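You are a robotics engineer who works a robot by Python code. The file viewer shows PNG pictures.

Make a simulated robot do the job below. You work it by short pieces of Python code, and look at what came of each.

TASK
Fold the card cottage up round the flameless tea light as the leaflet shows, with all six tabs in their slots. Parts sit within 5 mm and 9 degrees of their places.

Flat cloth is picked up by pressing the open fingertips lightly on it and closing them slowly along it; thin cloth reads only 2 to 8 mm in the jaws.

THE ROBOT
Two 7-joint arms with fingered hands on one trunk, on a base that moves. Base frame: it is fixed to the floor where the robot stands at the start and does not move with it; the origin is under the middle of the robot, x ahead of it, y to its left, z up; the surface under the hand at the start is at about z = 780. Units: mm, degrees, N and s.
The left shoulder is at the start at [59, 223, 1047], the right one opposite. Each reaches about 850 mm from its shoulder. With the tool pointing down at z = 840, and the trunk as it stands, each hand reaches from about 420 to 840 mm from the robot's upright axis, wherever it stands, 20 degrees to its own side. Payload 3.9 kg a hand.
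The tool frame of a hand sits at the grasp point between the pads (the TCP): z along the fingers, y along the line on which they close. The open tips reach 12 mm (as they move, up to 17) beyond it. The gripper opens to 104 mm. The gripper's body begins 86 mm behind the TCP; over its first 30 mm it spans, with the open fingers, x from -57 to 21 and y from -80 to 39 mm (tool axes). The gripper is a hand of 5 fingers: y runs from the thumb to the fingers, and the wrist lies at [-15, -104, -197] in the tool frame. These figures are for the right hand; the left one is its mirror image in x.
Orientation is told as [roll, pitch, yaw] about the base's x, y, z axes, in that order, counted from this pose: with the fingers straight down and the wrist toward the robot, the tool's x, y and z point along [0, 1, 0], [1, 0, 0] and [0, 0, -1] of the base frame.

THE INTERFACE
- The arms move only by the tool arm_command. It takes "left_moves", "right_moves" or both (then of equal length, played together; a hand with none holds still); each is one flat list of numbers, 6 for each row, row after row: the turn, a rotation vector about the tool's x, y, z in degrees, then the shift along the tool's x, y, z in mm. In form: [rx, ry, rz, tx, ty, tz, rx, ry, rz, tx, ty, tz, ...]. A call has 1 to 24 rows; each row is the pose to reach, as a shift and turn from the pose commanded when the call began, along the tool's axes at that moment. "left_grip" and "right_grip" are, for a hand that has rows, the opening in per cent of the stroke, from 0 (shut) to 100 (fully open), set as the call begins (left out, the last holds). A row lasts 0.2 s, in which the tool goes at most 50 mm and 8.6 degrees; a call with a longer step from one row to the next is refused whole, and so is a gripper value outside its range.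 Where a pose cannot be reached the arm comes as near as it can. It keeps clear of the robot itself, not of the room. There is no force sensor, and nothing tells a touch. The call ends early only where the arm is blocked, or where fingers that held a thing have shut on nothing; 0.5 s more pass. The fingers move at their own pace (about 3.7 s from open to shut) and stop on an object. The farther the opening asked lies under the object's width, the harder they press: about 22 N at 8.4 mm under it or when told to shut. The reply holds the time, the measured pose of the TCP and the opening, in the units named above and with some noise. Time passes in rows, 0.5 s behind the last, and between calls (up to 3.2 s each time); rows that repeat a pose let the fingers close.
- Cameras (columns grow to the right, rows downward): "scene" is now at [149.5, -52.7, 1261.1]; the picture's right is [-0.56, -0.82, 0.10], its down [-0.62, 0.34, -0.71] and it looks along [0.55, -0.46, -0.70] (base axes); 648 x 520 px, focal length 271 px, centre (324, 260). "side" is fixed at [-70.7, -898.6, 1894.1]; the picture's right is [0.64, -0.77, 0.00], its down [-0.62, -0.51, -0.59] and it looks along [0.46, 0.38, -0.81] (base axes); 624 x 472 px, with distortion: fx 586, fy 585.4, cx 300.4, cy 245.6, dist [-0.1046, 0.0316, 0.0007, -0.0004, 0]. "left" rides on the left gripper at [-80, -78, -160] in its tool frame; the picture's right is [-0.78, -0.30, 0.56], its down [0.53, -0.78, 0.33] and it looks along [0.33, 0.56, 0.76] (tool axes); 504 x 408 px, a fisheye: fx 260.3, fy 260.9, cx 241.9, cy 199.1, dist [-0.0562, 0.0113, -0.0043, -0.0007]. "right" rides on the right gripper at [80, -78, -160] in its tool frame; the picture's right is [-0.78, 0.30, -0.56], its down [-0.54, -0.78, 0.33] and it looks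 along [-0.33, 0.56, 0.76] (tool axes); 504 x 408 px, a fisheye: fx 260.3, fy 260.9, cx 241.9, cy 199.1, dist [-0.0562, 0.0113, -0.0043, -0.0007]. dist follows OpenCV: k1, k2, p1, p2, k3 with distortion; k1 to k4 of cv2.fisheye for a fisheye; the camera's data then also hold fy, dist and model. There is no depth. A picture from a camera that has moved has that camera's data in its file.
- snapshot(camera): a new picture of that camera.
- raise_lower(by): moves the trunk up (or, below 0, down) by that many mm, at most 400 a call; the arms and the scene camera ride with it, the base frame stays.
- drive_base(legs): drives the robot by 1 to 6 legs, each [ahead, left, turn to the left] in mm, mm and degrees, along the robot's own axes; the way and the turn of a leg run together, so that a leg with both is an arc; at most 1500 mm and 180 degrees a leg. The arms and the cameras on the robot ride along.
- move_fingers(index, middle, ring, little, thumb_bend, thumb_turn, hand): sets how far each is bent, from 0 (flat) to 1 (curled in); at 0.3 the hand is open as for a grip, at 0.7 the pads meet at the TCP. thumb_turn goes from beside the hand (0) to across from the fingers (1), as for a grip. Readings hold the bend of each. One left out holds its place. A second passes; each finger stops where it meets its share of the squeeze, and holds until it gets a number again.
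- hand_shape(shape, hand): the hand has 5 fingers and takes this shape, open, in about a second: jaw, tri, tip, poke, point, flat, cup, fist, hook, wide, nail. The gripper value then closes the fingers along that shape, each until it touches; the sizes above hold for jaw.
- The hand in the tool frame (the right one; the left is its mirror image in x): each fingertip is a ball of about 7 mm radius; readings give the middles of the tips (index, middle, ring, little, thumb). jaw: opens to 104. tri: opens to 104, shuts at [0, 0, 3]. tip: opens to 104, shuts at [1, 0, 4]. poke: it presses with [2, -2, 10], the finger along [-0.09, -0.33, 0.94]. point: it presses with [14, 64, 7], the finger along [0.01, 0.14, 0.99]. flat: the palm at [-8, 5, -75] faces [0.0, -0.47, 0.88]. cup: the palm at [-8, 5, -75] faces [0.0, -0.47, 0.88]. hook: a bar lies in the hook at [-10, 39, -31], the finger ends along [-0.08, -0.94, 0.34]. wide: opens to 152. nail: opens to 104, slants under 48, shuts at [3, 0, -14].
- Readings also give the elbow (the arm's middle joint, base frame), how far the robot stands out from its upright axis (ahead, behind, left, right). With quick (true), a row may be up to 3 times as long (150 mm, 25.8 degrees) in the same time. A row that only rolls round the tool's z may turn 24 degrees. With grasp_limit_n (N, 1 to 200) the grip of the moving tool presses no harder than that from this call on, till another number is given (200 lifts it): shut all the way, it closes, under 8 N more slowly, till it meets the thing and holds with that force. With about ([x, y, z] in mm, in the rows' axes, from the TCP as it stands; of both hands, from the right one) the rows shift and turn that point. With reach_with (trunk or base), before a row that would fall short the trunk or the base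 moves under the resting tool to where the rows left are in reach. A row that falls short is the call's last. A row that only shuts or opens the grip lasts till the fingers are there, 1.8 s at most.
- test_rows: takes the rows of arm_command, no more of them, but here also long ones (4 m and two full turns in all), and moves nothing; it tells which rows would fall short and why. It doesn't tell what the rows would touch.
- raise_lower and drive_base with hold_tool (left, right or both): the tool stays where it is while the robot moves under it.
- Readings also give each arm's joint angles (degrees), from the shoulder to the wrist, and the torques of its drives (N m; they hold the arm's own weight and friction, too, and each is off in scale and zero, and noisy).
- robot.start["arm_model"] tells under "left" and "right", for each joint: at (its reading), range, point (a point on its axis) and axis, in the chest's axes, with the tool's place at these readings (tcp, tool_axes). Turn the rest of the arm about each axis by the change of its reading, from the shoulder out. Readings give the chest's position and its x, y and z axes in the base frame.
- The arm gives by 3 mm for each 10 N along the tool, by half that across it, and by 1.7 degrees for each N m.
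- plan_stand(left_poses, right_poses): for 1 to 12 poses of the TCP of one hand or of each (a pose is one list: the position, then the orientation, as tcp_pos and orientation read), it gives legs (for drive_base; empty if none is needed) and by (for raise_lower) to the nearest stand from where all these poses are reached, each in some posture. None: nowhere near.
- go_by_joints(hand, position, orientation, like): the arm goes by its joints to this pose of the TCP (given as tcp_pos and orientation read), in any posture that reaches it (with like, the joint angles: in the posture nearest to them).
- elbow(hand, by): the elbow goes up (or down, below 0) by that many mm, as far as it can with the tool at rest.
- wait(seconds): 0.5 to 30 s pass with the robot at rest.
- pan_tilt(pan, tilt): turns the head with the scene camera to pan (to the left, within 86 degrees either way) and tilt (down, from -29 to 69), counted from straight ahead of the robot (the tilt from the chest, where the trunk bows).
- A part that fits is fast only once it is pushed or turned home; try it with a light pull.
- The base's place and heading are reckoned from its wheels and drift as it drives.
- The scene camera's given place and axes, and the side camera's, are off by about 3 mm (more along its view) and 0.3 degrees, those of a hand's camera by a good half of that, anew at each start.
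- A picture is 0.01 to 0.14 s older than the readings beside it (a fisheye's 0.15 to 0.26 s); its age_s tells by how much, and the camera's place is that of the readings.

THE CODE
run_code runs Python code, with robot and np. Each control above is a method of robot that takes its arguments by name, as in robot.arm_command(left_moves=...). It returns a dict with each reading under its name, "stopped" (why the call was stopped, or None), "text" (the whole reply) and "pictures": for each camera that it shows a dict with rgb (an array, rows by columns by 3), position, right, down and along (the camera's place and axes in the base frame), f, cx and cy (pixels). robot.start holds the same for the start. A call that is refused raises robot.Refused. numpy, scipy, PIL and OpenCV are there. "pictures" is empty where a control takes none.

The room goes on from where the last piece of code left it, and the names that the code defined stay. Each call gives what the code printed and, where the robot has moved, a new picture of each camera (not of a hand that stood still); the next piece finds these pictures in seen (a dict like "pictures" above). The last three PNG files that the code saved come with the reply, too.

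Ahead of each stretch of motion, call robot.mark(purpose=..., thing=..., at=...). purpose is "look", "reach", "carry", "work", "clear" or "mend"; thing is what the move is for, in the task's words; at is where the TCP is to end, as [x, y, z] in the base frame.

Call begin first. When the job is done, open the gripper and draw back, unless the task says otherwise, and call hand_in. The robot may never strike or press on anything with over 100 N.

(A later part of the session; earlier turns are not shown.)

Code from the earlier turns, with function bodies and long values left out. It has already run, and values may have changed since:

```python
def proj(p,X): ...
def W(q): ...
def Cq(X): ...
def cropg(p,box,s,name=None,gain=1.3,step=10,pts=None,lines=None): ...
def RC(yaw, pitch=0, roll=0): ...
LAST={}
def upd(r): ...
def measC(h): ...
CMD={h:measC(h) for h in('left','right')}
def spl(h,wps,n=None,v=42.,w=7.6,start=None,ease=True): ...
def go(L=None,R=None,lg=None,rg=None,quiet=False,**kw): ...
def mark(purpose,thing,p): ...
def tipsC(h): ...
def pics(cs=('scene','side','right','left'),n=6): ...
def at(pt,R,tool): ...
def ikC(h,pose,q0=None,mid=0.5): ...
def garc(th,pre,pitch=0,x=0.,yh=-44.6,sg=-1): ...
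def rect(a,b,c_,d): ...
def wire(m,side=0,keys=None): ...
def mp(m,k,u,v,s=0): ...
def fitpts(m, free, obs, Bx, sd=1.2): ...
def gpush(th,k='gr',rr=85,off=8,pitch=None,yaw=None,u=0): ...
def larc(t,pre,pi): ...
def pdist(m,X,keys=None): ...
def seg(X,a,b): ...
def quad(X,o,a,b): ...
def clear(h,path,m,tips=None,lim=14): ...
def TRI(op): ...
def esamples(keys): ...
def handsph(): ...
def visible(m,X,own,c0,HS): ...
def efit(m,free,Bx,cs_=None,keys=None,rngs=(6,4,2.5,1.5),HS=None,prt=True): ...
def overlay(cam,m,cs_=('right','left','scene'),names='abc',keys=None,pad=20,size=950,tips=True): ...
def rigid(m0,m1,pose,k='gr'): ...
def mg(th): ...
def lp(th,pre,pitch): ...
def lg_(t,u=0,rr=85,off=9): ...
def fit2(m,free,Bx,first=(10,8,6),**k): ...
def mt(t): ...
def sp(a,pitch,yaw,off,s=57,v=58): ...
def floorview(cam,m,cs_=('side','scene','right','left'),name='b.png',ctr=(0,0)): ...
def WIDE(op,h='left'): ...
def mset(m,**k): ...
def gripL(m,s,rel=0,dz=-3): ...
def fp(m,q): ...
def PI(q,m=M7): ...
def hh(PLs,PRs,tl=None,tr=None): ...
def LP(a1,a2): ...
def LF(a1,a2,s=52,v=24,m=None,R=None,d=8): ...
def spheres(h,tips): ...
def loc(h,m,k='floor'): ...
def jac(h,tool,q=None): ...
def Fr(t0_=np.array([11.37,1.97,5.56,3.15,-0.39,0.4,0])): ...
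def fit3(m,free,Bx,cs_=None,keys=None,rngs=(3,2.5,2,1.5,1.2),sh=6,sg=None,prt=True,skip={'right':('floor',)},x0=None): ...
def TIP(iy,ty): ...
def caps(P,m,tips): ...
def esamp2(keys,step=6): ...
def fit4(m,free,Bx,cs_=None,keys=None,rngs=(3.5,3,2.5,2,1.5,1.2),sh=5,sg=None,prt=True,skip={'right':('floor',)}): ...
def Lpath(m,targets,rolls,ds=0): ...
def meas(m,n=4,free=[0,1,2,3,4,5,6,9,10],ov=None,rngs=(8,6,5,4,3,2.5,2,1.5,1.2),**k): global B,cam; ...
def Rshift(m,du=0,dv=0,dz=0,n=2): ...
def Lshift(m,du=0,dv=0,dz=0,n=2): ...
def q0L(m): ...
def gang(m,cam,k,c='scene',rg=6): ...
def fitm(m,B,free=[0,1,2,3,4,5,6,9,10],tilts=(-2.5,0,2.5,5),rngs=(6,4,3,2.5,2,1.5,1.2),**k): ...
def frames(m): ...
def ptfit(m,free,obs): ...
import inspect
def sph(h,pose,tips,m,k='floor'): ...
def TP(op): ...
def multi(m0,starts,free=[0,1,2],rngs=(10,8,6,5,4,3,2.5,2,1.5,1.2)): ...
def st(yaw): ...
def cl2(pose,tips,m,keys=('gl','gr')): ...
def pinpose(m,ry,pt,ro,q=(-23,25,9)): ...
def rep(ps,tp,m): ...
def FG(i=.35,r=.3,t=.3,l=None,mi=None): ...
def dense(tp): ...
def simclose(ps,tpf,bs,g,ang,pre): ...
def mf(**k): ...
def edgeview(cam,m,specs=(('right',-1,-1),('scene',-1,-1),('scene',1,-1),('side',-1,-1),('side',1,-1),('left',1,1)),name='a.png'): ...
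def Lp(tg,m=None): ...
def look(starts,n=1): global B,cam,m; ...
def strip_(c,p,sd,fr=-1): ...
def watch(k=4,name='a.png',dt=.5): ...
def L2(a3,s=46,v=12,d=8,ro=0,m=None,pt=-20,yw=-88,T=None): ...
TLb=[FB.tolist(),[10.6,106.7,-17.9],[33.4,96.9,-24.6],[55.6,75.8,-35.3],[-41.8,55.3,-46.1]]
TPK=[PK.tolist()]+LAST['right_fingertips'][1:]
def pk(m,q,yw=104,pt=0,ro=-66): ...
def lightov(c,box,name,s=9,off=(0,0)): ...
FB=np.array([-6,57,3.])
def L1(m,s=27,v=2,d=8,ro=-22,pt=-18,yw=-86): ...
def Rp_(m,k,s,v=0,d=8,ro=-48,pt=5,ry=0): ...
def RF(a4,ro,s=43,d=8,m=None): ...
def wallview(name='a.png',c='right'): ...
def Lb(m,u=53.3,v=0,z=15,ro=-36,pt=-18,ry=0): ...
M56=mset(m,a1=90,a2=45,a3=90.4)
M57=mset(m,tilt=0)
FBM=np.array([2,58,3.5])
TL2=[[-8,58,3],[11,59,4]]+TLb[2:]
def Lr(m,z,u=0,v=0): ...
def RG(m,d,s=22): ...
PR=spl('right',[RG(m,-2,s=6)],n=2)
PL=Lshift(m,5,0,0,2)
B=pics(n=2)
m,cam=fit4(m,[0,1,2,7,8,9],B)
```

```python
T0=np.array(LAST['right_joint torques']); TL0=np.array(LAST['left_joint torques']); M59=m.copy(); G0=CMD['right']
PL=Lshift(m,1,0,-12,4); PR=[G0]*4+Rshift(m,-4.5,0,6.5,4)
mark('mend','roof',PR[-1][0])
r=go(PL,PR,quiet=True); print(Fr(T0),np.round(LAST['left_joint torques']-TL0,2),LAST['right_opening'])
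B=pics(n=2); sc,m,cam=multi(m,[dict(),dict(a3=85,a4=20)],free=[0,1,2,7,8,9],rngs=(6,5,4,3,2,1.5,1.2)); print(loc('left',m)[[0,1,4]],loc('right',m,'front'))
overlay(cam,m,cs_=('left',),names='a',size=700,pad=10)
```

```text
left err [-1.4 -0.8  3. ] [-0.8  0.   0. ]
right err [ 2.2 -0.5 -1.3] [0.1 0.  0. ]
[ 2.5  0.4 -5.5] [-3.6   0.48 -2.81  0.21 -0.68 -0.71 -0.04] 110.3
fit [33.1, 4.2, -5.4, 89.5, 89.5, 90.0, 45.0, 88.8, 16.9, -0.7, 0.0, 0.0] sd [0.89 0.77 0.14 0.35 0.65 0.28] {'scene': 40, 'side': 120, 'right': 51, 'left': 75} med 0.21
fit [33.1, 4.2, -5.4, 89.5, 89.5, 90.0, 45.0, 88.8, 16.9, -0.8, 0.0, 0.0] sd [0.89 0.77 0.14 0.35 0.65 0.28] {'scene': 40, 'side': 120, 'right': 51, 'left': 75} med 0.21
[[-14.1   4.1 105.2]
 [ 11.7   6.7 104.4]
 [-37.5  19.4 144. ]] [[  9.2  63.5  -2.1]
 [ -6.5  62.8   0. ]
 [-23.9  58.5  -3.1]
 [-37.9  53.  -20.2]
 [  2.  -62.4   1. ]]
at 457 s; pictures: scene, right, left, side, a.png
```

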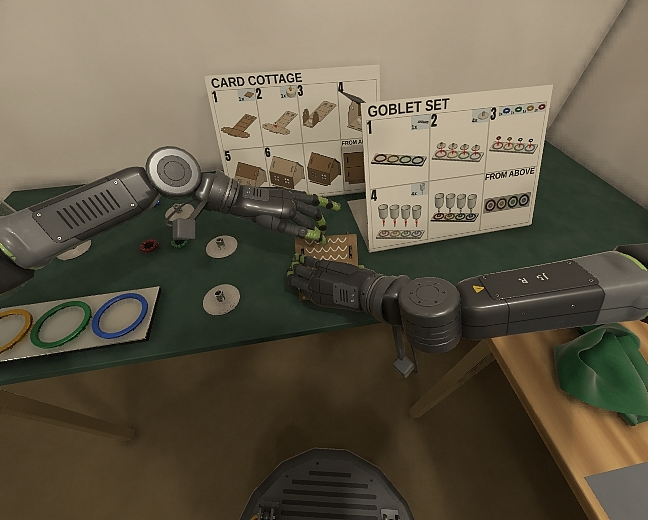

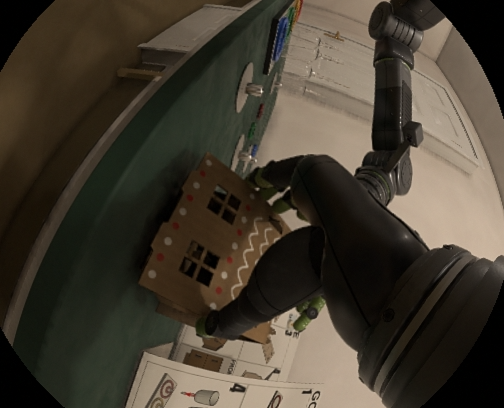

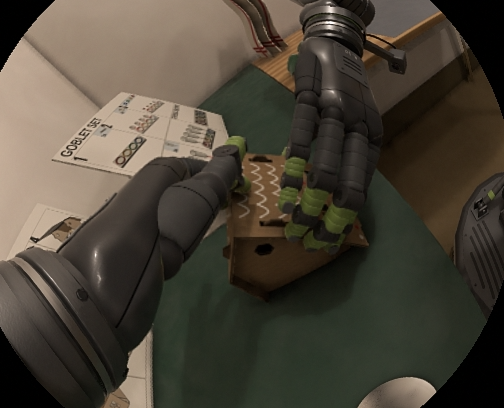

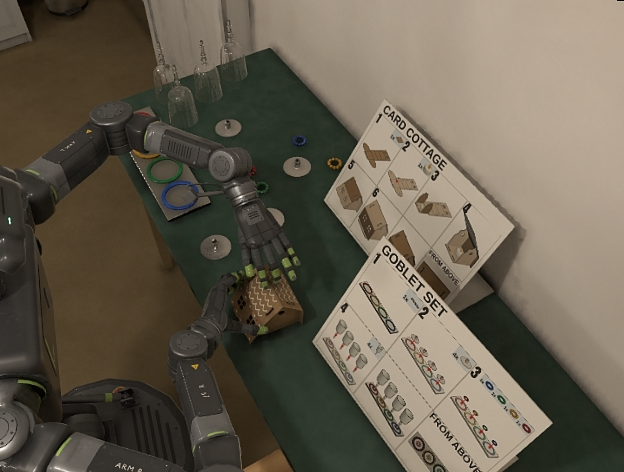

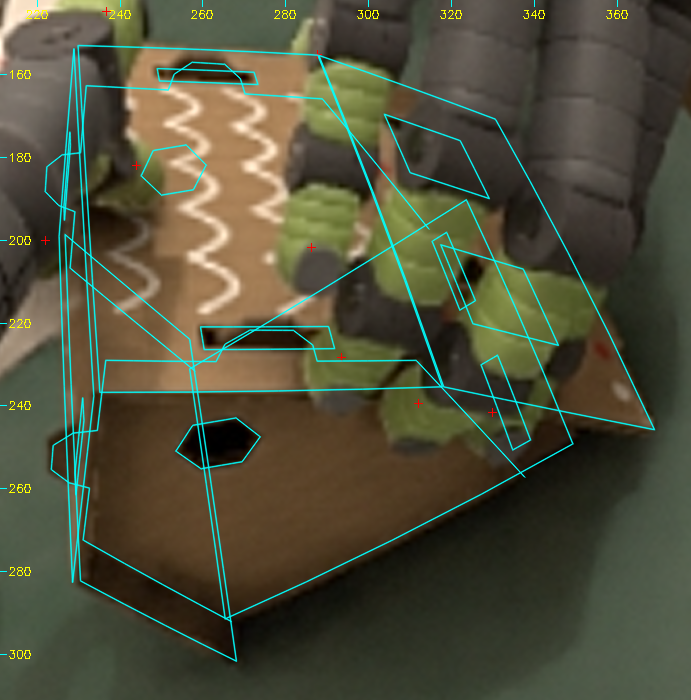

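```python
PL=Lshift(m,.5,0,-3,2); PR=Rshift(m,-3.5,0,4,4)
r=go(PL,PR,quiet=True); print(Fr(T0),np.round(LAST['left_joint torques']-TL0,2),LAST['right_opening'])
B=pics(n=2); sc,m,cam=multi(m,[dict(),dict(a3=84,a4=21)],free=[0,1,2,7,8,9],rngs=(6,5,4,3,2,1.5,1.2)); print(loc('left',m)[[0,1,4]],loc('right',m,'front'))
wallview()
```

```text
left err [-0.3 -0.8  6. ] [-1.3  0.1  0.3]
right err [-1.  -0.6  1.4] [0.  0.  0.1]
STOPPED time: 458.5
left_tcp_pos: [415.4, -393.8, 871.4]
left_orientation: [0.0, -19.3, -112.8]
left_opening: 34.2
left_shape: fingers
left_bend: [0.33, 0.33, 0.0, 0.0, 0.73, 0.24]
left_fingertips: [[-14.4, 54.4, 3.6], [10.4, 54.5, 3.9], [33.4, 96.9, -24.6], [55.6, 75.8, -35.3], [-37.2, 52.6, -38.4]]
left_joint angles: [88.7, 48.5, -78.5, 97.0, 119.8, -48.5, -46.0]
left_joint torques: [13.21, 1.71, 6.58, 2.62, 0.28, 0.25, 0.1]
left_elbow: [419.9, 47.4, 1004.5]
right_tcp_pos: [339.6, -422.8, 846.7]
right_orientation: [-60.7, 0.0, 67.1]
right_opening: 104.9
right_shape: wide
right_bend: [0.31, 0.3, 0.3, 0.32, 0.29, 0.97]
right_fingertips: [[6.4, 59.0, 3.2], [-11.4, 60.0, 4.4], [-26.5, 59.9, -0.5], [-42.6, 54.3, -18.7], [-0.3, -60.1, 1.6]]
right_joint angles: [100.8, 36.7, -110.8, 129.9, 4.0, -42.2, 17.2]
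right_joint torques: [13.1, -0.64, 5.87, 1.72, -0.81, -0.06, 0.02]
right_elbow: [-7.5, -700.1, 1047.2]
left joints allow a turn about the tool's z of: [140.0, -30.0]
right joints allow a turn about the tool's z of: [170.0, -70.0]
trunk travel left (down, up): [-171.0, 220.0]
robot x, y, heading: [-66.6, -178.2, -32.8]
stands out: [594.0, 425.0, 528.0, 475.0]
chest position: [-49.3, -193.9, 1052.8]
chest axes: [[0.8286, -0.532, -0.1744], [0.5402, 0.8415, -0.0004], [0.147, -0.0939, 0.9847]]
head pan, tilt: [3.1, 40.1]
stopped in row 4 (right hand): the held thing left the tool; the commanded pose is now the measured one
[ 1.2  0.9 -2.1] [-1.31  0.39 -1.45  1.03 -0.31 -0.66  0.04] 104.9
fit [35.3, 5.3, -11.9, 89.5, 89.5, 90.0, 45.0, 91.3, 8.2, 0.8, 0.0, 0.0] sd [0.9  0.79 0.15 0.35 0.71 0.28] {'scene': 35, 'side': 101, 'right': 59, 'left': 53} med 0.26
fit [36.6, 5.7, -14.2, 89.5, 89.5, 90.0, 45.0, 88.8, 14.6, 0.5, 0.0, 0.0] sd [0.85 0.76 0.13 0.28 0.63 0.23] {'scene': 35, 'side': 135, 'right': 75, 'left': 86} med 0.22
[[-13.3   1.4 104.6]
 [ 11.1   6.1 104.2]
 [-38.4  12.2 143.9]] [[ 13.8  46.9 -17.1]
 [ -3.9  49.8 -16.9]
 [-18.8  50.3 -22.3]
 [-34.9  43.3 -39.9]
 [ -5.  -69.5   1. ]]
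at 458 s; pictures: scene, right, side, a.png
```

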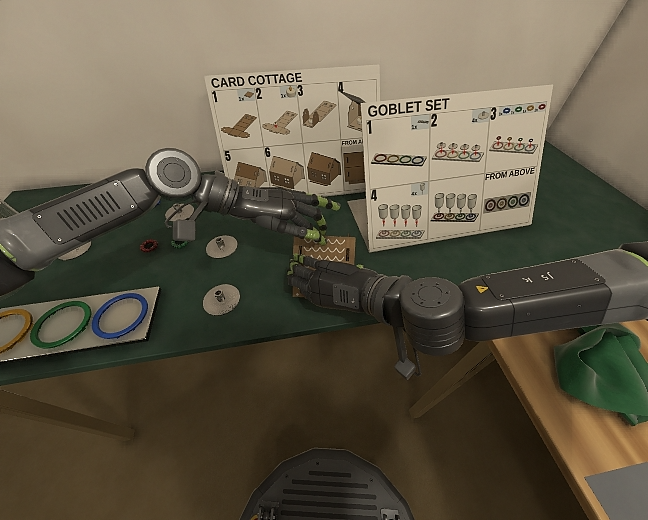

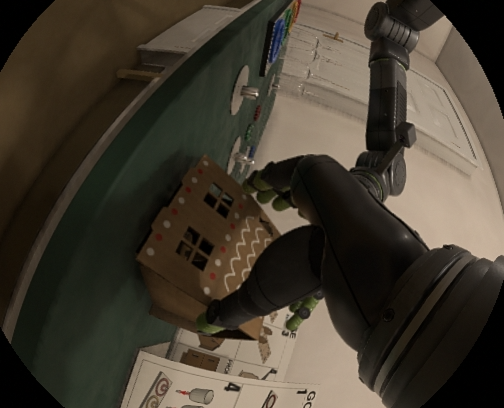

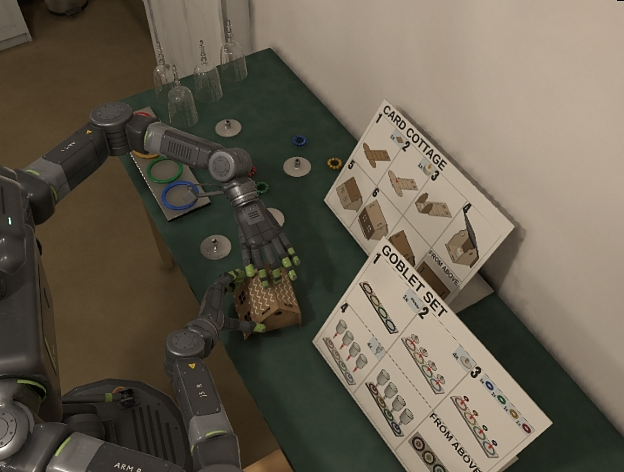

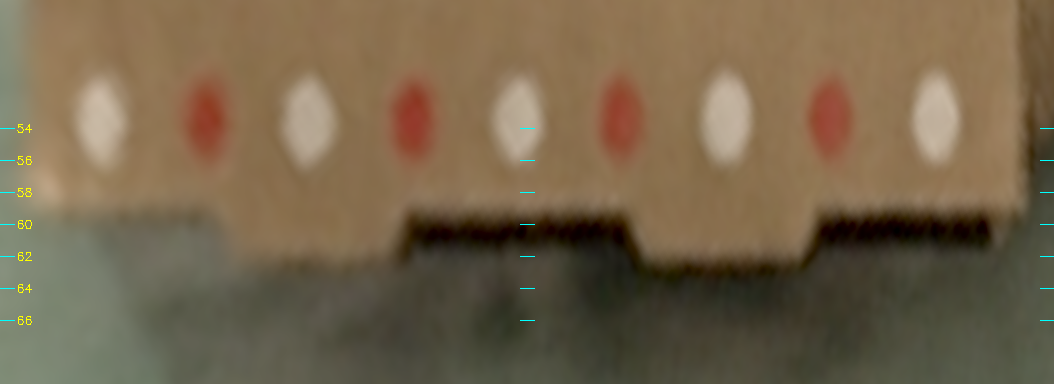

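```python
CMD['right']=measC('right'); CMD['left']=measC('left')
B=pics(n=5); sc,m,cam=multi(m,[dict(a3=87,a4=17,tilt=0),dict(a3=90.5,a4=13,tilt=0)],free=[0,1,2,5,6,7,8],rngs=(4,3,2,1.5,1.2)); print(loc('right',m,'front'),mp(m,'front',0,0).round(1))
overlay(cam,m,cs_=('right','left'),names='ab',size=800,pad=10); lightov('right',(165,175,245,280),'c.png',s=7)
```

```text
fit [36.1, 6.0, -14.2, 89.5, 89.5, 91.3, 42.8, 90.6, 14.1, 0.0, 0.0, 0.0] sd [0.75 0.76 0.13 0.35 0.64 0.61 0.67] {'scene': 35, 'side': 128, 'right': 75, 'left': 91} med 0.19
fit [36.1, 6.0, -14.2, 89.5, 89.5, 91.3, 42.7, 90.8, 13.9, 0.0, 0.0, 0.0] sd [0.75 0.76 0.13 0.35 0.64 0.61 0.67] {'scene': 35, 'side': 128, 'right': 75, 'left': 91} med 0.2
[[ 13.7  46.8 -17.3]
 [ -3.9  49.7 -17. ]
 [-18.8  50.2 -22.4]
 [-35.   43.2 -40. ]
 [ -5.  -69.6   0.9]] [-8.8 17.3 62.3]
at 458 s; pictures: a.png, b.png, c.png
```

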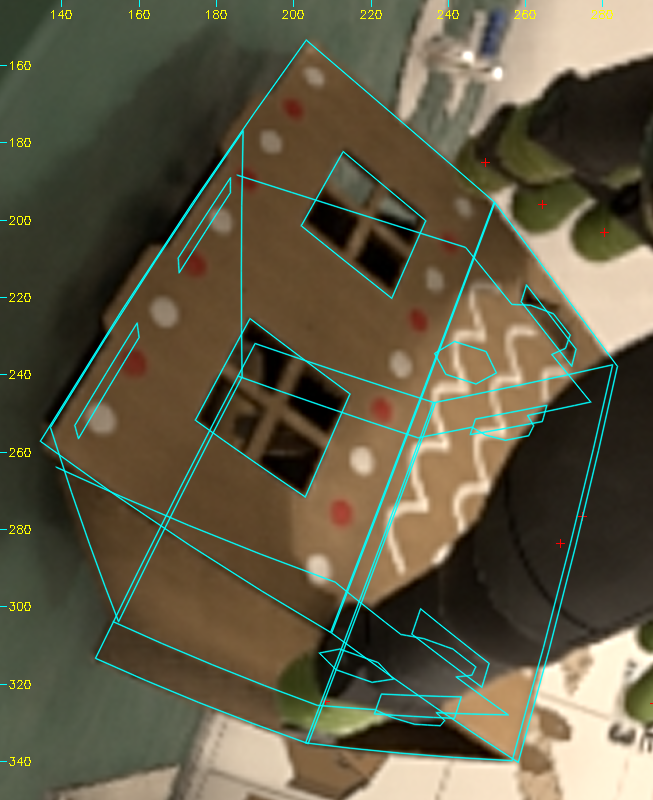

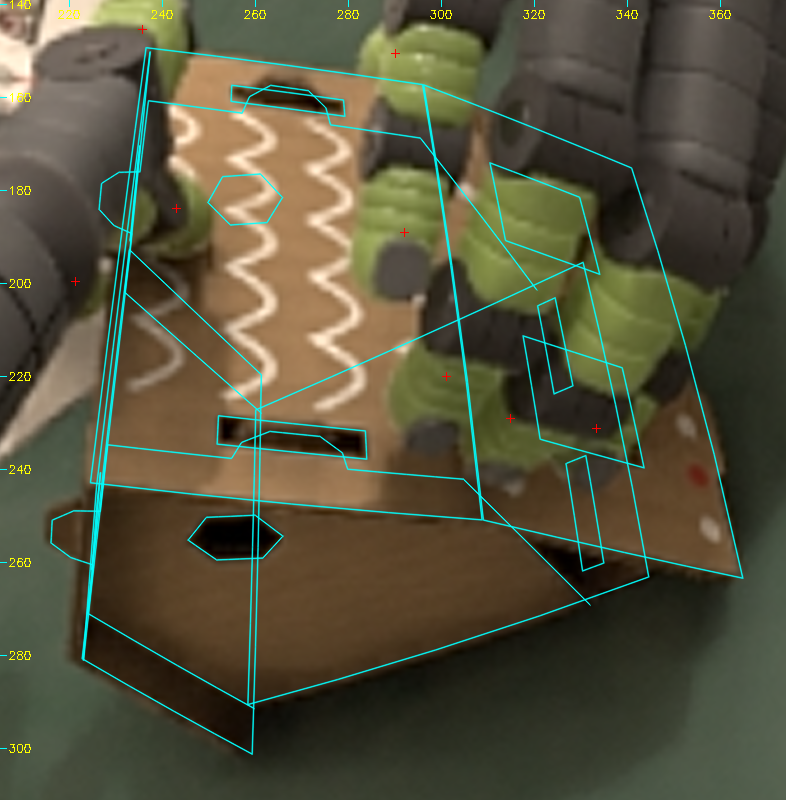

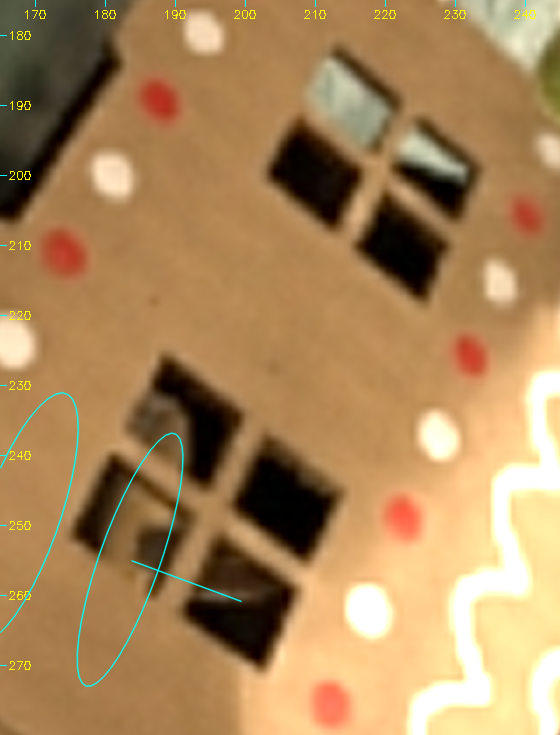

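```python
B=pics(n=14); m,cam=fit4(m,[0,1,2,5,6,7,8],B)
def lightov(c,box,name,s=9,off=(0,0),gain=7):
    t=np.linspace(0,2*np.pi,40); Ls=[W(np.array([fp(m,(off[0]+18.7*np.cos(a),off[1]+18.7*np.sin(a),z)) for a in t])) for z in(1,17.7)]+[W(np.array([fp(m,(*off,17.7)),fp(m,(*off,37))]))]
    cropg(cam[c],box,s,name,gain=gain,step=10,lines=Ls)
lightov('right',(168,218,220,276),'a.png',s=13)
o,u,v,n=frames(m)['floor']
for c in cam: print(c,((Cq(cam[c]['position'])-o)@np.array([u,v,n]).T).round(0),proj(cam[c],W(np.array([fp(m,(0,0,20))]))).round(0))
lightov('left',(225,195,300,275),'b.png',s=8); lightov('side',(250,290,295,335),'c.png',s=14,gain=3)
```

```text
fit [36.2, 5.9, -14.2, 89.5, 89.5, 91.3, 42.7, 90.6, 14.4, 0.0, 0.0, 0.0] sd [0.75 0.75 0.13 0.35 0.64 0.61 0.66] {'scene': 35, 'side': 127, 'right': 74, 'left': 87} med 0.19
scene [-360.  -29.  467.] [[324. 264.]]
side [-127. -631. 1109.] [[273. 305.]]
right [-215. -120.   74.] [[186. 256.]]
left [-114.  164.  216.] [[282. 237.]]
at 458 s; pictures: a.png, b.png, c.png
```

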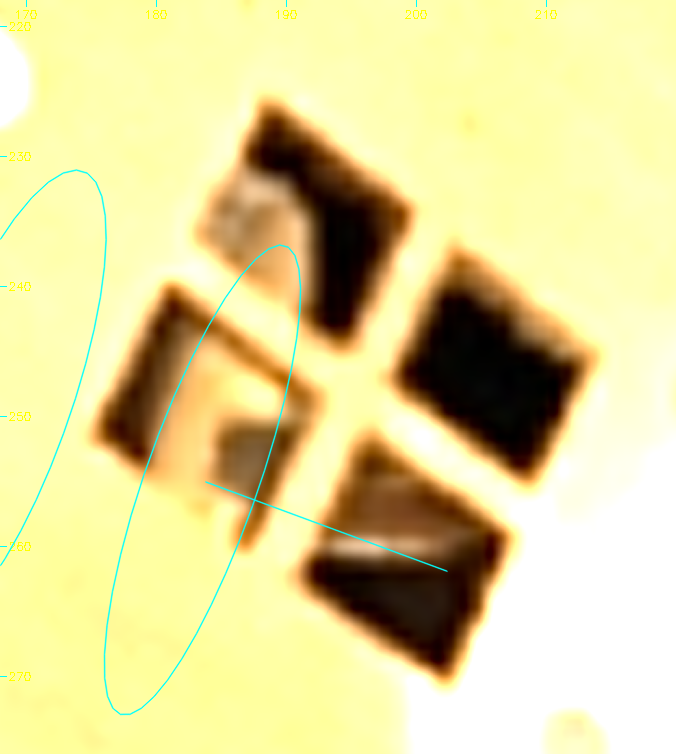

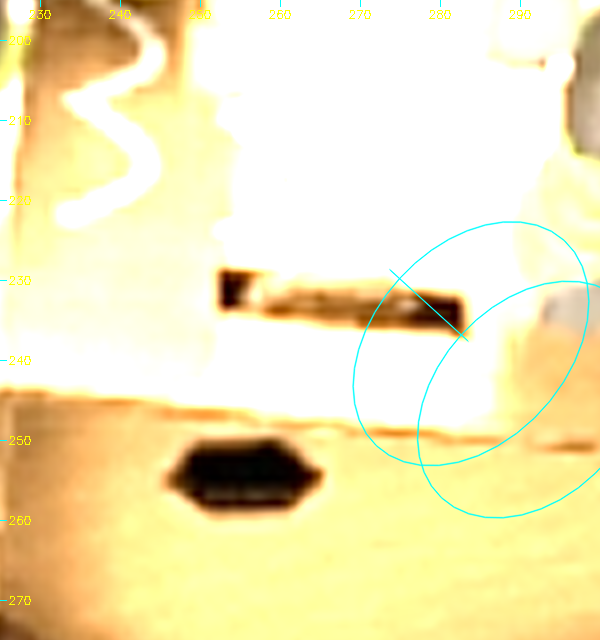

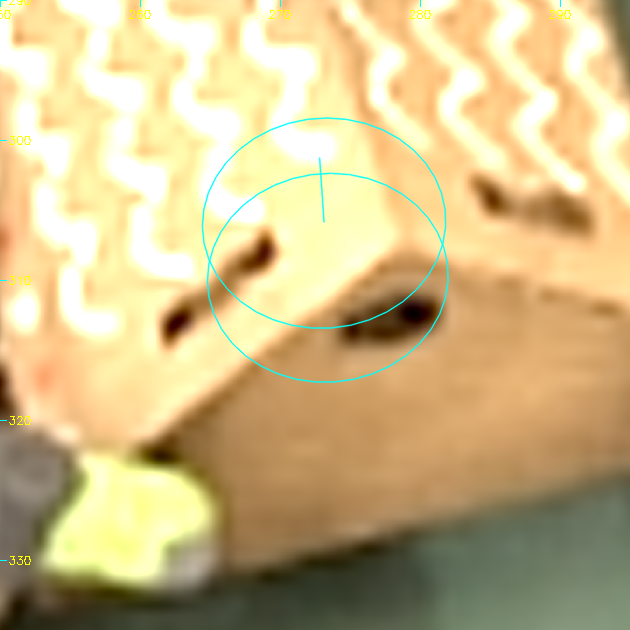

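```python
M60=mset(m,a1=90,a2=45,a3=89.6,a4=14.4); m=M60.copy(); V1=(cam['right'],m.copy())
p0,R0_=CMD['right']; o,u,v,n=frames(m)['floor']; IF=np.array([12,97,-25.])
def RI(m,q,ry=-2,pt=0,ro=-75): return at(fp(m,q),RC(90+m[2]+ry,pt,ro),IF)
e=RI(m,(-78,-100,40),ry=8,pt=3,ro=-58)
PR=spl('right',[(p0+R0_@[0,-4,-4],R0_)],n=3); PR+=spl('right',[(p0+R0_@[0,-8,-22],R0_),(p0+R0_@[0,-80,-28],R0_),e],n=7,start=PR[-1])
clear('right',PR[3:],m,WIDE(115,'right'),lim=25); print(ikC('right',e)[0].round(0),ikC('right',e)[2][3].round(0),(e[0]+e[1]@[80,-78,-160]).round(0),e[0].round(0)); hh([CMD['left']]*len(PR),PR)
```

```text
right {'r2': (18.3, 'iT', 3), 'front': (17.6, 'iT', 3)}
[ 109.   69. -123.  130.   12.  -16.   -1.] [-409. -454.  278.] [-232. -229.   64.] [ -47. -171.   43.]
hands (19.4, 't0.8', 'lD', 0)
at 458 s; pictures: none, as the robot has not moved
```

```python
PR=spl('right',[(p0+R0_@[0,-6,-22],R0_),(p0+R0_@[0,-80,-28],R0_),e],n=8); clear('right',PR,m,lim=25)
mark('mend','tea light',e[0])
r=go(None,PR,quiet=True)
B=pics(n=14); sc,m,cam=multi(m,[dict()],free=[0,1,2,5,6,7,8],rngs=(4,3,2,1.5,1.2)); print(mp(m,'front',0,0).round(1))
for c,nm,s_,hw in(('right','a',11,32),('scene','b',16,24)):
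    q=proj(cam[c],W(np.array([fp(m,(-10,0,10))])))[0].astype(int); lightov(c,(q[0]-hw,q[1]-hw,q[0]+hw,q[1]+hw),nm+'.png',s=s_,gain=4.5); print(c,((Cq(cam[c]['position'])-o)@np.array([u,v,n]).T).round(0))
```

```text
right {'gr': (24.8, 'iT', 3), 'r2': (16.6, 'mT', 4), 'front': (16.9, 't1.0', 0)}
right err [ 0.7  1.1 -0.8] [ 0.1 -0.   0.1]
fit [37.0, 7.1, -14.1, 89.5, 89.5, 90.7, 43.6, 90.1, 14.1, 0.0, 0.0, 0.0] sd [0.85 0.81 0.13 0.3  0.55 0.46 0.43] {'scene': 104, 'side': 169, 'right': 104, 'left': 145} med 0.19
[-7.8 18.3 62.4]
right [-202. -290.   63.]
scene [-361.  -30.  467.]
at 461 s; pictures: scene, right, side, a.png, b.png
```

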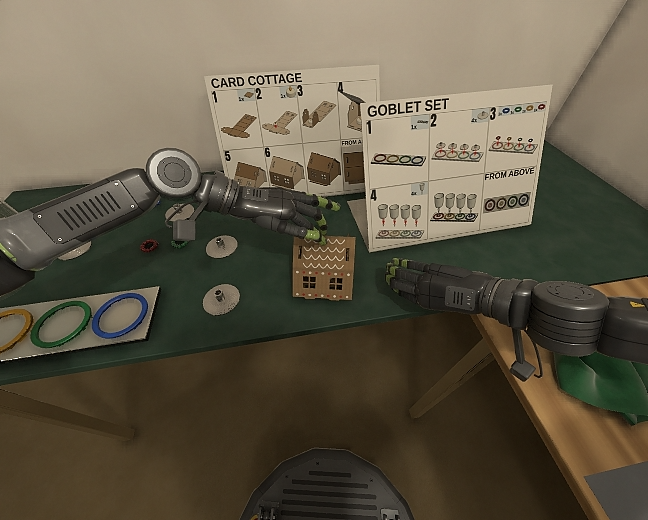

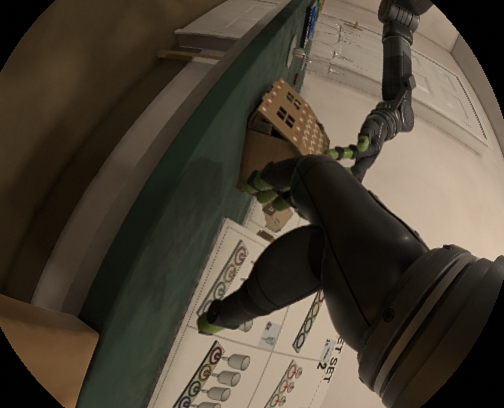

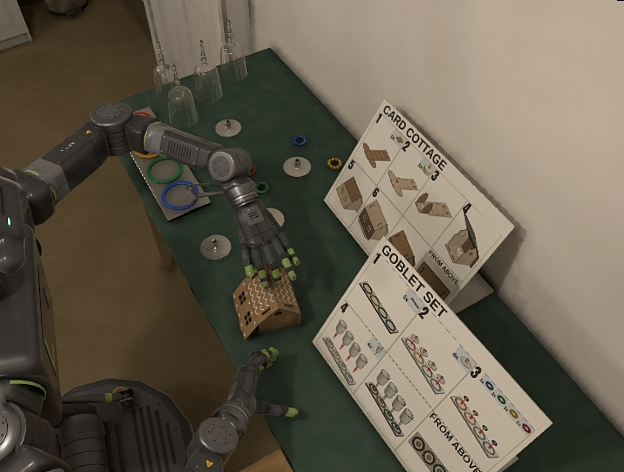

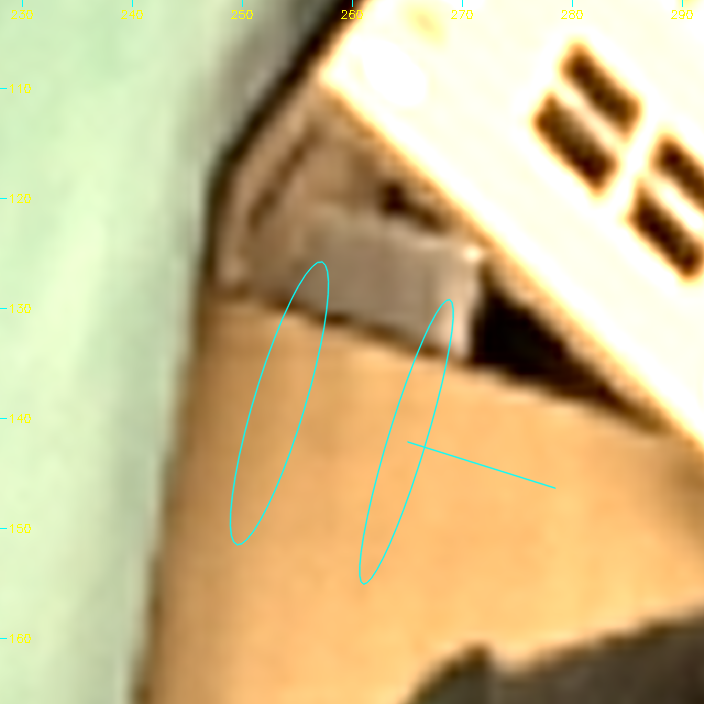

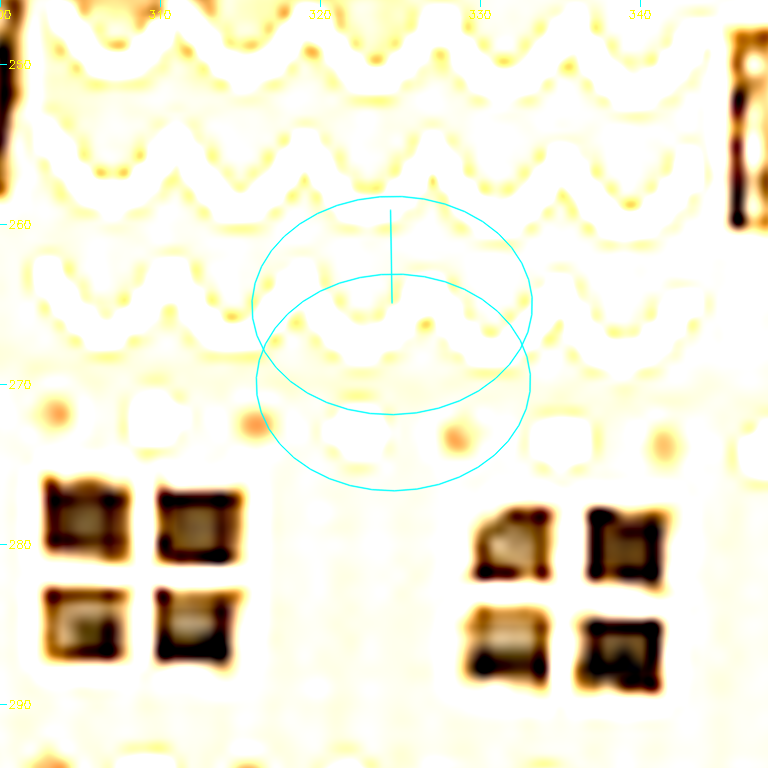

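```python
LO=(-8.5,-.5); M61=mset(m,a1=90,a2=45,a3=89.4,a4=14.1); m=M61.copy()
upd(robot.hand_shape(shape='point',hand='right')); upd(robot.move_fingers(hand='right',index=0.02)); print(LAST['right_bend'],LAST['right_fingertips'])
TPF=[[11,95,-23]]+LAST['right_fingertips'][1:]; IF=np.array(TPF[0],float)
def cld(ps,tp,m):
    a,ra,na=dense(tp); P=ps[0]+a@ps[1].T; D=pdist(m,P,('gr','front','floor','r2')); return {k:(float((d-ra).min().round(1)),na[(d-ra).argmin()]) for k,d in D.items()}
for q,ry in[((-62,-72,12),10),((-57,-55,11),10),((-51,-37,11),8),((-44,-19,11),5),((-37,-3,11),2),((-32,-2,11),-2),((-27.5,-1.5,11),-6)]:
    ps=RI(m,q,ry=ry,ro=-74); print(q,cld(ps,TPF,m),(ps[0]+ps[1]@[80,-78,-160]).round(0),ikC('right',ps)[0].round(0))
```

```text
[0.1, 1.0, 1.0, 1.0, 1.0, 0.87] [[10.7, 85.9, -14.0], [-10.1, -6.9, -56.5], [-24.5, -10.5, -64.2], [-37.1, -9.6, -66.6], [17.7, 31.0, -25.4]]
(-62, -72, 12) {'floor': (22.0, 'iT'), 'gr': (24.9, 'iT'), 'r2': (45.3, 'iT'), 'front': (10.3, 'iT')} [-203. -209.  -16.] [ 70.  65. -93. 124. -43. -17.  29.]
(-57, -55, 11) {'floor': (6.9, 'iT'), 'gr': (9.1, 'iT'), 'r2': (42.5, 'iT0.50'), 'front': (5.8, 'iT0.50')} [-194. -194.  -17.] [ 72.  62. -95. 123. -39. -20.  25.]
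(-51, -37, 11) {'floor': (3.0, 'iT'), 'gr': (2.1, 'iT0.75'), 'r2': (39.7, 'iD0.75'), 'front': (2.8, 'iD0.50')} [-190. -172.  -17.] [  76.   58. -100.  123.  -35.  -26.   24.]
(-44, -19, 11) {'floor': (3.0, 'iT'), 'gr': (2.1, 'iD0.75'), 'r2': (36.9, 'mP0.50'), 'front': (-1.8, 'iP')} [-186. -148.  -17.] [  79.   53. -104.  124.  -32.  -34.   22.]
(-37, -3, 11) {'floor': (3.0, 'iT'), 'gr': (3.9, 'iD0.25'), 'r2': (21.0, 'rP0.25'), 'front': (-5.4, 'iP0.50')} [-183. -124.  -17.] [  80.   49. -105.  124.  -29.  -42.   21.]
(-32, -2, 11) {'floor': (3.0, 'iT'), 'gr': (3.0, 'iP'), 'r2': (18.9, 'rP0.25'), 'front': (-6.7, 'iP0.50')} [-187. -112.  -17.] [  80.   47. -107.  125.  -27.  -49.   21.]
(-27.5, -1.5, 11) {'floor': (3.0, 'iT'), 'gr': (2.2, 'iP'), 'r2': (17.2, 'rP0.25'), 'front': (-6.4, 'iP0.50')} [-191.  -98.  -17.] [  80.   44. -108.  126.  -26.  -56.   20.]
at 464 s; pictures: scene, right, side
```

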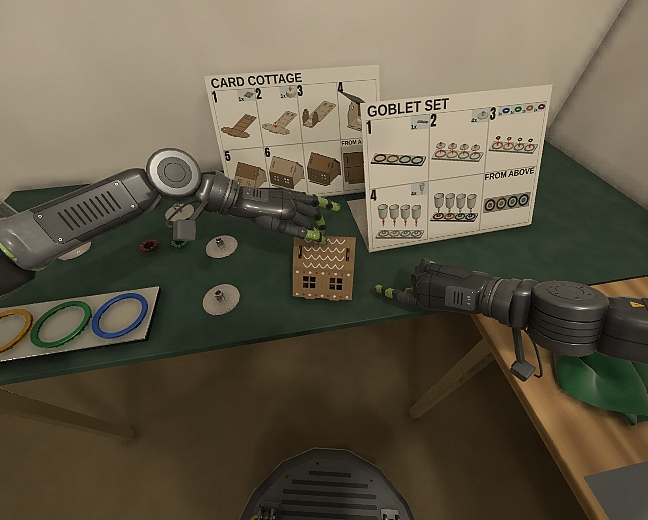

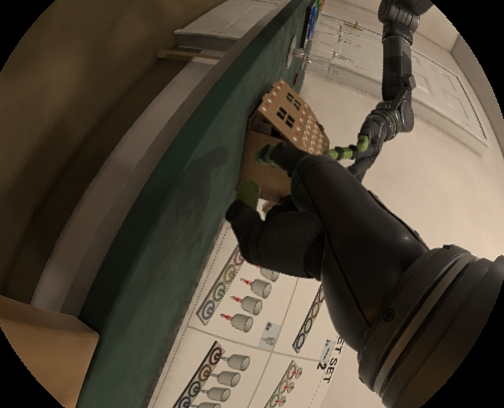

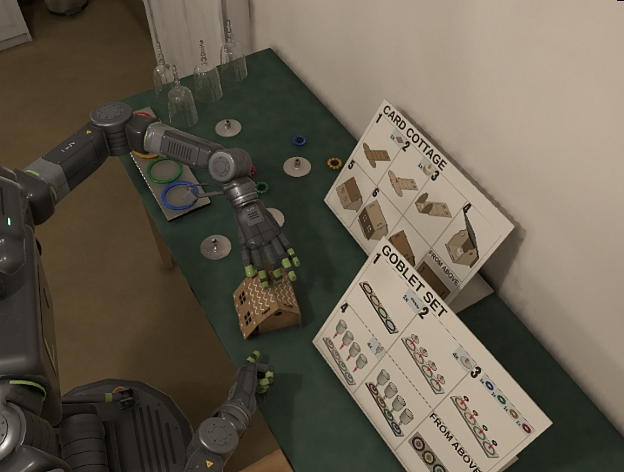

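```python
for tip in([11,95,-23],[10.5,86,-14],[9.5,79,-8],[8.5,72,-3]):
    TPF[0]=tip; IF=np.array(tip,float); out=[]
    for q in[(-48,-30,10.5),(-43,-16,10.5),(-37,-4,10.5),(-27.5,-3,10.5)]:
        for ry in range(45,-15,-1):
            ps=RI(m,q,ry=ry,ro=-78,pt=-1); c=cld(ps,TPF,m)
            if c['gr'][0]>=1.5: break
        out.append((ry,c['gr'],c['front'],c['floor'][0],(ps[0]+ps[1]@[80,-78,-160]).round(0).tolist()))
    print(tip); [print('  ',x) for x in out]
```

```text
[11, 95, -23]
   (7, (1.5, 'iT0.25'), (2.5, 'iD0.25'), 1.8, [-185.0, -163.0, -31.0])
   (7, (1.8, 'iD0.75'), (1.2, 'iP'), 1.7, [-177.0, -151.0, -31.0])
   (5, (1.5, 'iD0.25'), (-0.4, 'iP0.50'), 1.7, [-174.0, -134.0, -31.0])
   (-6, (1.8, 'iP'), (-4.7, 'iP0.50'), 1.6, [-189.0, -100.0, -31.0])
[10.5, 86, -14]
   (19, (1.5, 'iT0.25'), (1.5, 'iD0.25'), 2.3, [-160.0, -186.0, -29.0])
   (20, (1.6, 'iD0.50'), (1.2, 'iP'), 2.3, [-148.0, -177.0, -29.0])
   (17, (1.9, 'iD0.25'), (0.9, 'iP0.50'), 2.3, [-149.0, -159.0, -29.0])
   (6, (1.9, 'iP'), (-2.6, 'iP0.50'), 2.3, [-169.0, -129.0, -29.0])
[9.5, 79, -8]
   (30, (1.5, 'iT0.25'), (1.3, 'iD0.25'), 2.5, [-131.0, -205.0, -29.0])
   (31, (1.5, 'iD0.50'), (1.0, 'iP'), 2.5, [-119.0, -195.0, -29.0])
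   (7, (1.6, 't1.0'), (-10.7, 'iP0.75'), 0.8, [-181.0, -123.0, -29.0])
   (-10, (1.9, 't1.0'), (-10.2, 'iP0.75'), -3.9, [-203.0, -65.0, -29.0])
[8.5, 72, -3]
   (41, (1.5, 'iT0.25'), (1.2, 'iD0.25'), 2.5, [-100.0, -220.0, -28.0])
   (42, (1.5, 'iD0.50'), (0.7, 'iP'), 2.5, [-88.0, -209.0, -28.0])
   (9, (2.1, 't1.0'), (-10.9, 'iP'), -3.2, [-181.0, -122.0, -28.0])
   (-4, (2.0, 't1.0'), (-9.0, 'iP0.75'), -4.1, [-197.0, -79.0, -28.0])
at 464 s; pictures: none, as the robot has not moved
```

```python
TPF[0]=[11,95,-23]; IF=np.array(TPF[0],float)
mouth=RI(m,(-57,-58,11.5),ry=7,ro=-76,pt=-1)
PR=spl('right',[RI(m,(-68,-80,22),ry=7,ro=-68,pt=1),mouth],n=6)
print([(p[0]+p[1]@[80,-78,-160]).round(0).tolist() for p in PR],[ikC('right',p)[2][3].round(0).tolist() for p in PR[2::3]],Cq(LAST['right_elbow']).round(0))
zmin=min(ikC('right',p)[2][3][2] for p in PR)
if zmin>130:
    mark('mend','tea light',mouth[0])
    r=go(Lshift(m,0,0,-2.5,2),PR,quiet=True); print(LAST['right_fingertips'],Cq(LAST['right_elbow']).round(0),np.round(LAST['left_joint torques']-TL0,2))
    B=pics(n=2); m,cam=fit4(m,[0,1,2,8],B,cs_=('scene','side','left')); print(loc('right',m)[[0,4]])
    cropg(cam['side'],(215,290,295,380),8,'a.png',gain=1.8,step=20,pts=W(tipsC('right')[[0,4]])); cropg(cam['right'],(220,110,330,220),6,'b.png',gain=2,step=20,pts=W(tipsC('right')[[0,4]]));
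```

```text
[[-231.0, -224.0, 53.0], [-227.0, -216.0, 33.0], [-222.0, -207.0, 14.0], [-214.0, -199.0, -4.0], [-206.0, -191.0, -18.0], [-202.0, -188.0, -24.0]] [[-406.0, -450.0, 221.0], [-386.0, -439.0, 191.0]] [-407. -457.  281.]
left err [-0.3 -1.1  1.3] [-0.2  0.  -0.2]
right err [1.5 0.8 0.2] [ 0.4 -0.3  0. ]
[[10.7, 94.5, -21.1], [-10.1, -6.9, -56.5], [-24.5, -10.5, -64.2], [-37.1, -9.6, -66.6], [17.0, 31.5, -27.0]] [-400. -436.  166.] [-2.02  0.43 -1.56  0.17 -0.65 -0.43 -0.1 ]
fit [34.9, 4.0, -14.7, 89.5, 89.5, 90.0, 45.0, 89.4, 14.4, 0.0, 0.0, 0.0] sd [0.97 0.93 0.15 0.22] {'scene': 110, 'side': 161, 'left': 145} med 0.18
[[ -52.   -54.1   12.1]
 [ -50.8 -117.3    5.9]]
Traceback (most recent call last):
  File "code239", line 10, in <module>
    cropg(cam['side'],(215,290,295,380),8,'a.png',gain=1.8,step=20,pts=W(tipsC('right')[[0,4]])); cropg(cam['right'],(220,110,330,220),6,'b.png',gain=2,step=20,pts=W(tipsC('right')[[0,4]]));
                                                                                                        ~~~^^^^^^^^^
KeyError: 'right'
at 466 s; pictures: scene, right, side, a.png
```

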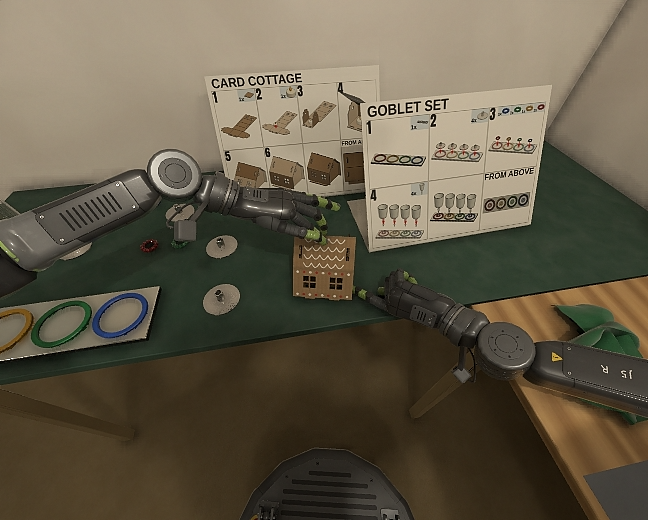

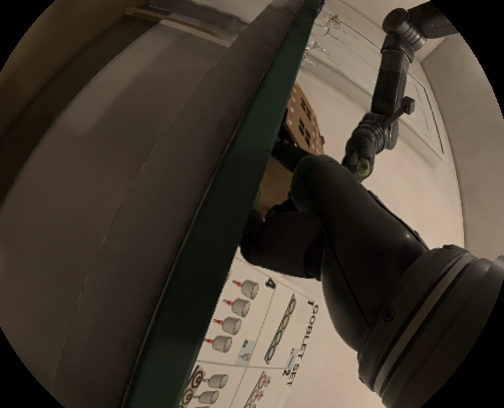

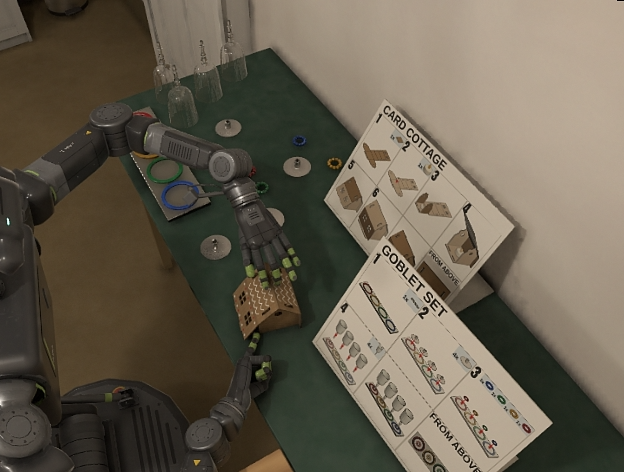

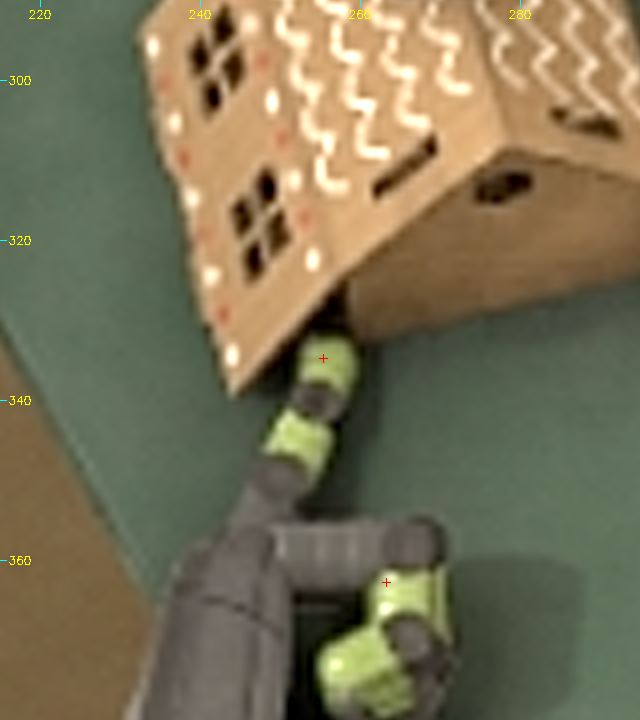

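```python
Ls=[W(np.array([fp(m,(-43,-46,0)),fp(m,(-43,-46,59))])),W(np.array([fp(m,(-57,-45,1)),fp(m,(44,-45,1))])),W(np.array([mp(m,'front',0,-58),mp(m,'front',60,-58)]))]
cropg(cam['side'],(235,315,275,360),16,'a.png',gain=1.8,step=5,pts=W(tipsC('right')[[0]]),lines=Ls); cropg(cam['scene'],(340,270,395,315),14,'b.png',gain=1.8,step=5,pts=W(tipsC('right')[[0]]),lines=Ls);
```

```text
at 466 s; pictures: a.png, b.png
```

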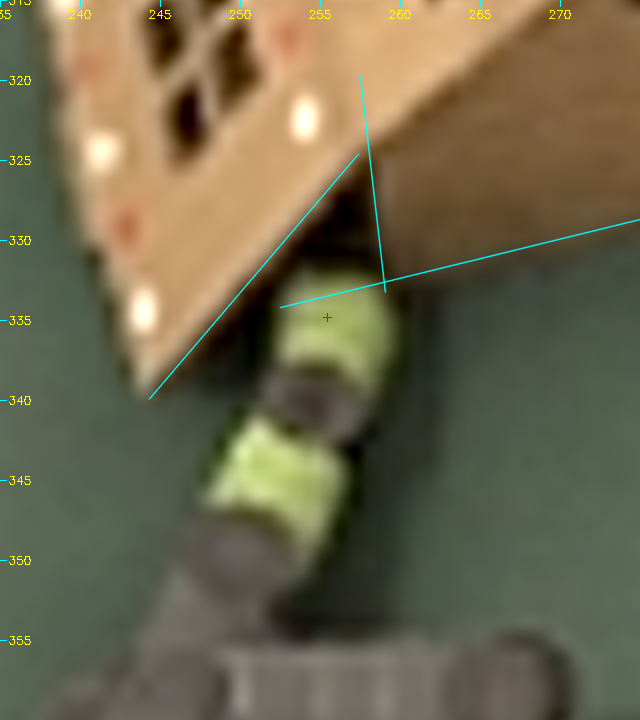

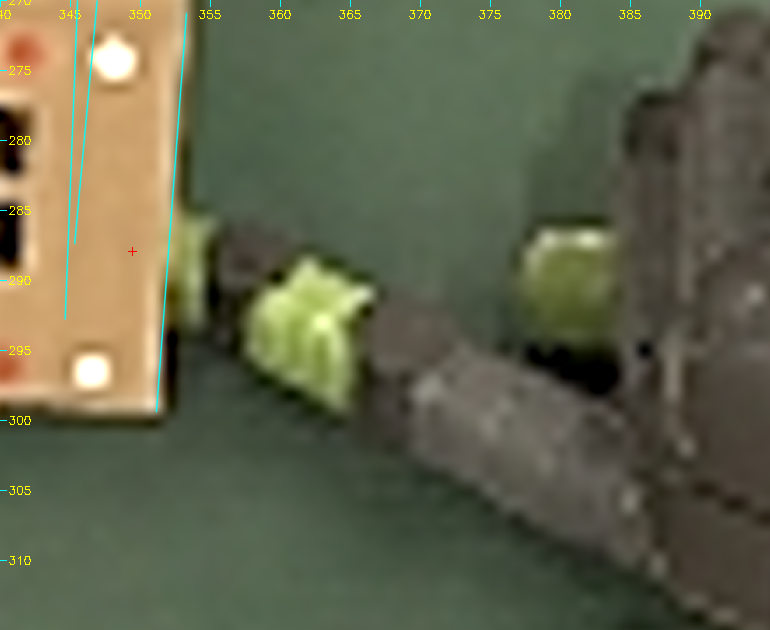

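```python
def RJ(q,ry): return RI(M61,(q[0]-6.5,q[1]-2,11.5),ry=ry,ro=-78,pt=2.5)
PIN=[RJ(q,ry) for q,ry in[((-56,-55),7),((-55,-47),7),((-51,-35),7),((-46,-22),6.5),((-41.5,-11),5),((-38.5,-4),4)]]
mark('mend','tea light',RJ((-25.5,-1),-7)[0])
r=go(None,PIN,quiet=True); T1=np.array(LAST['right_joint torques'])
B=pics(n=2); m2,cam=fit4(m,[0,1,2,8],B,cs_=('scene','side','left'),rngs=(6,5,4,3,2,1.5,1.2)); print(loc('right',m2)[[0,4]],LAST['right_fingertips'][0])
if abs(m2[2]-m[2])<1.5 and np.hypot(*(m2-m)[:2])<3:
    PU=[RJ(q,ry) for q,ry in[((-35,-2),1),((-31,-1.5),-2.5),((-27.5,-1),-5.5),((-25.5,-1),-7.5)]]
    r=go(None,PU,quiet=True)
    B=pics(n=2); m2,cam=fit4(mset(m2,a4=m2[8]-5),[0,1,2,8],B,cs_=('scene','side','left'),rngs=(8,6,5,4,3,2,1.5,1.2)); print(loc('right',m2)[[0,4]],LAST['right_fingertips'][0])
cropg(cam['side'],(215,280,295,370),8,'a.png',gain=1.8,step=20,pts=W(tipsC('right')[[0,4]]));
```

```text
right err [1.5 1.  0.2] [-0.2 -0.1  0.2]
fit [35.7, 4.6, -23.9, 89.5, 89.5, 90.0, 45.0, 89.4, 8.6, 0.0, 0.0, 0.0] sd [0.96 0.93 0.15 0.27] {'scene': 117, 'side': 149, 'left': 146} med 0.2
[[-44.9  -7.4  12.2]
 [-30.9 -73.2   8.3]] [10.4, 97.5, -24.9]
at 468 s; pictures: scene, right, side, a.png
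```

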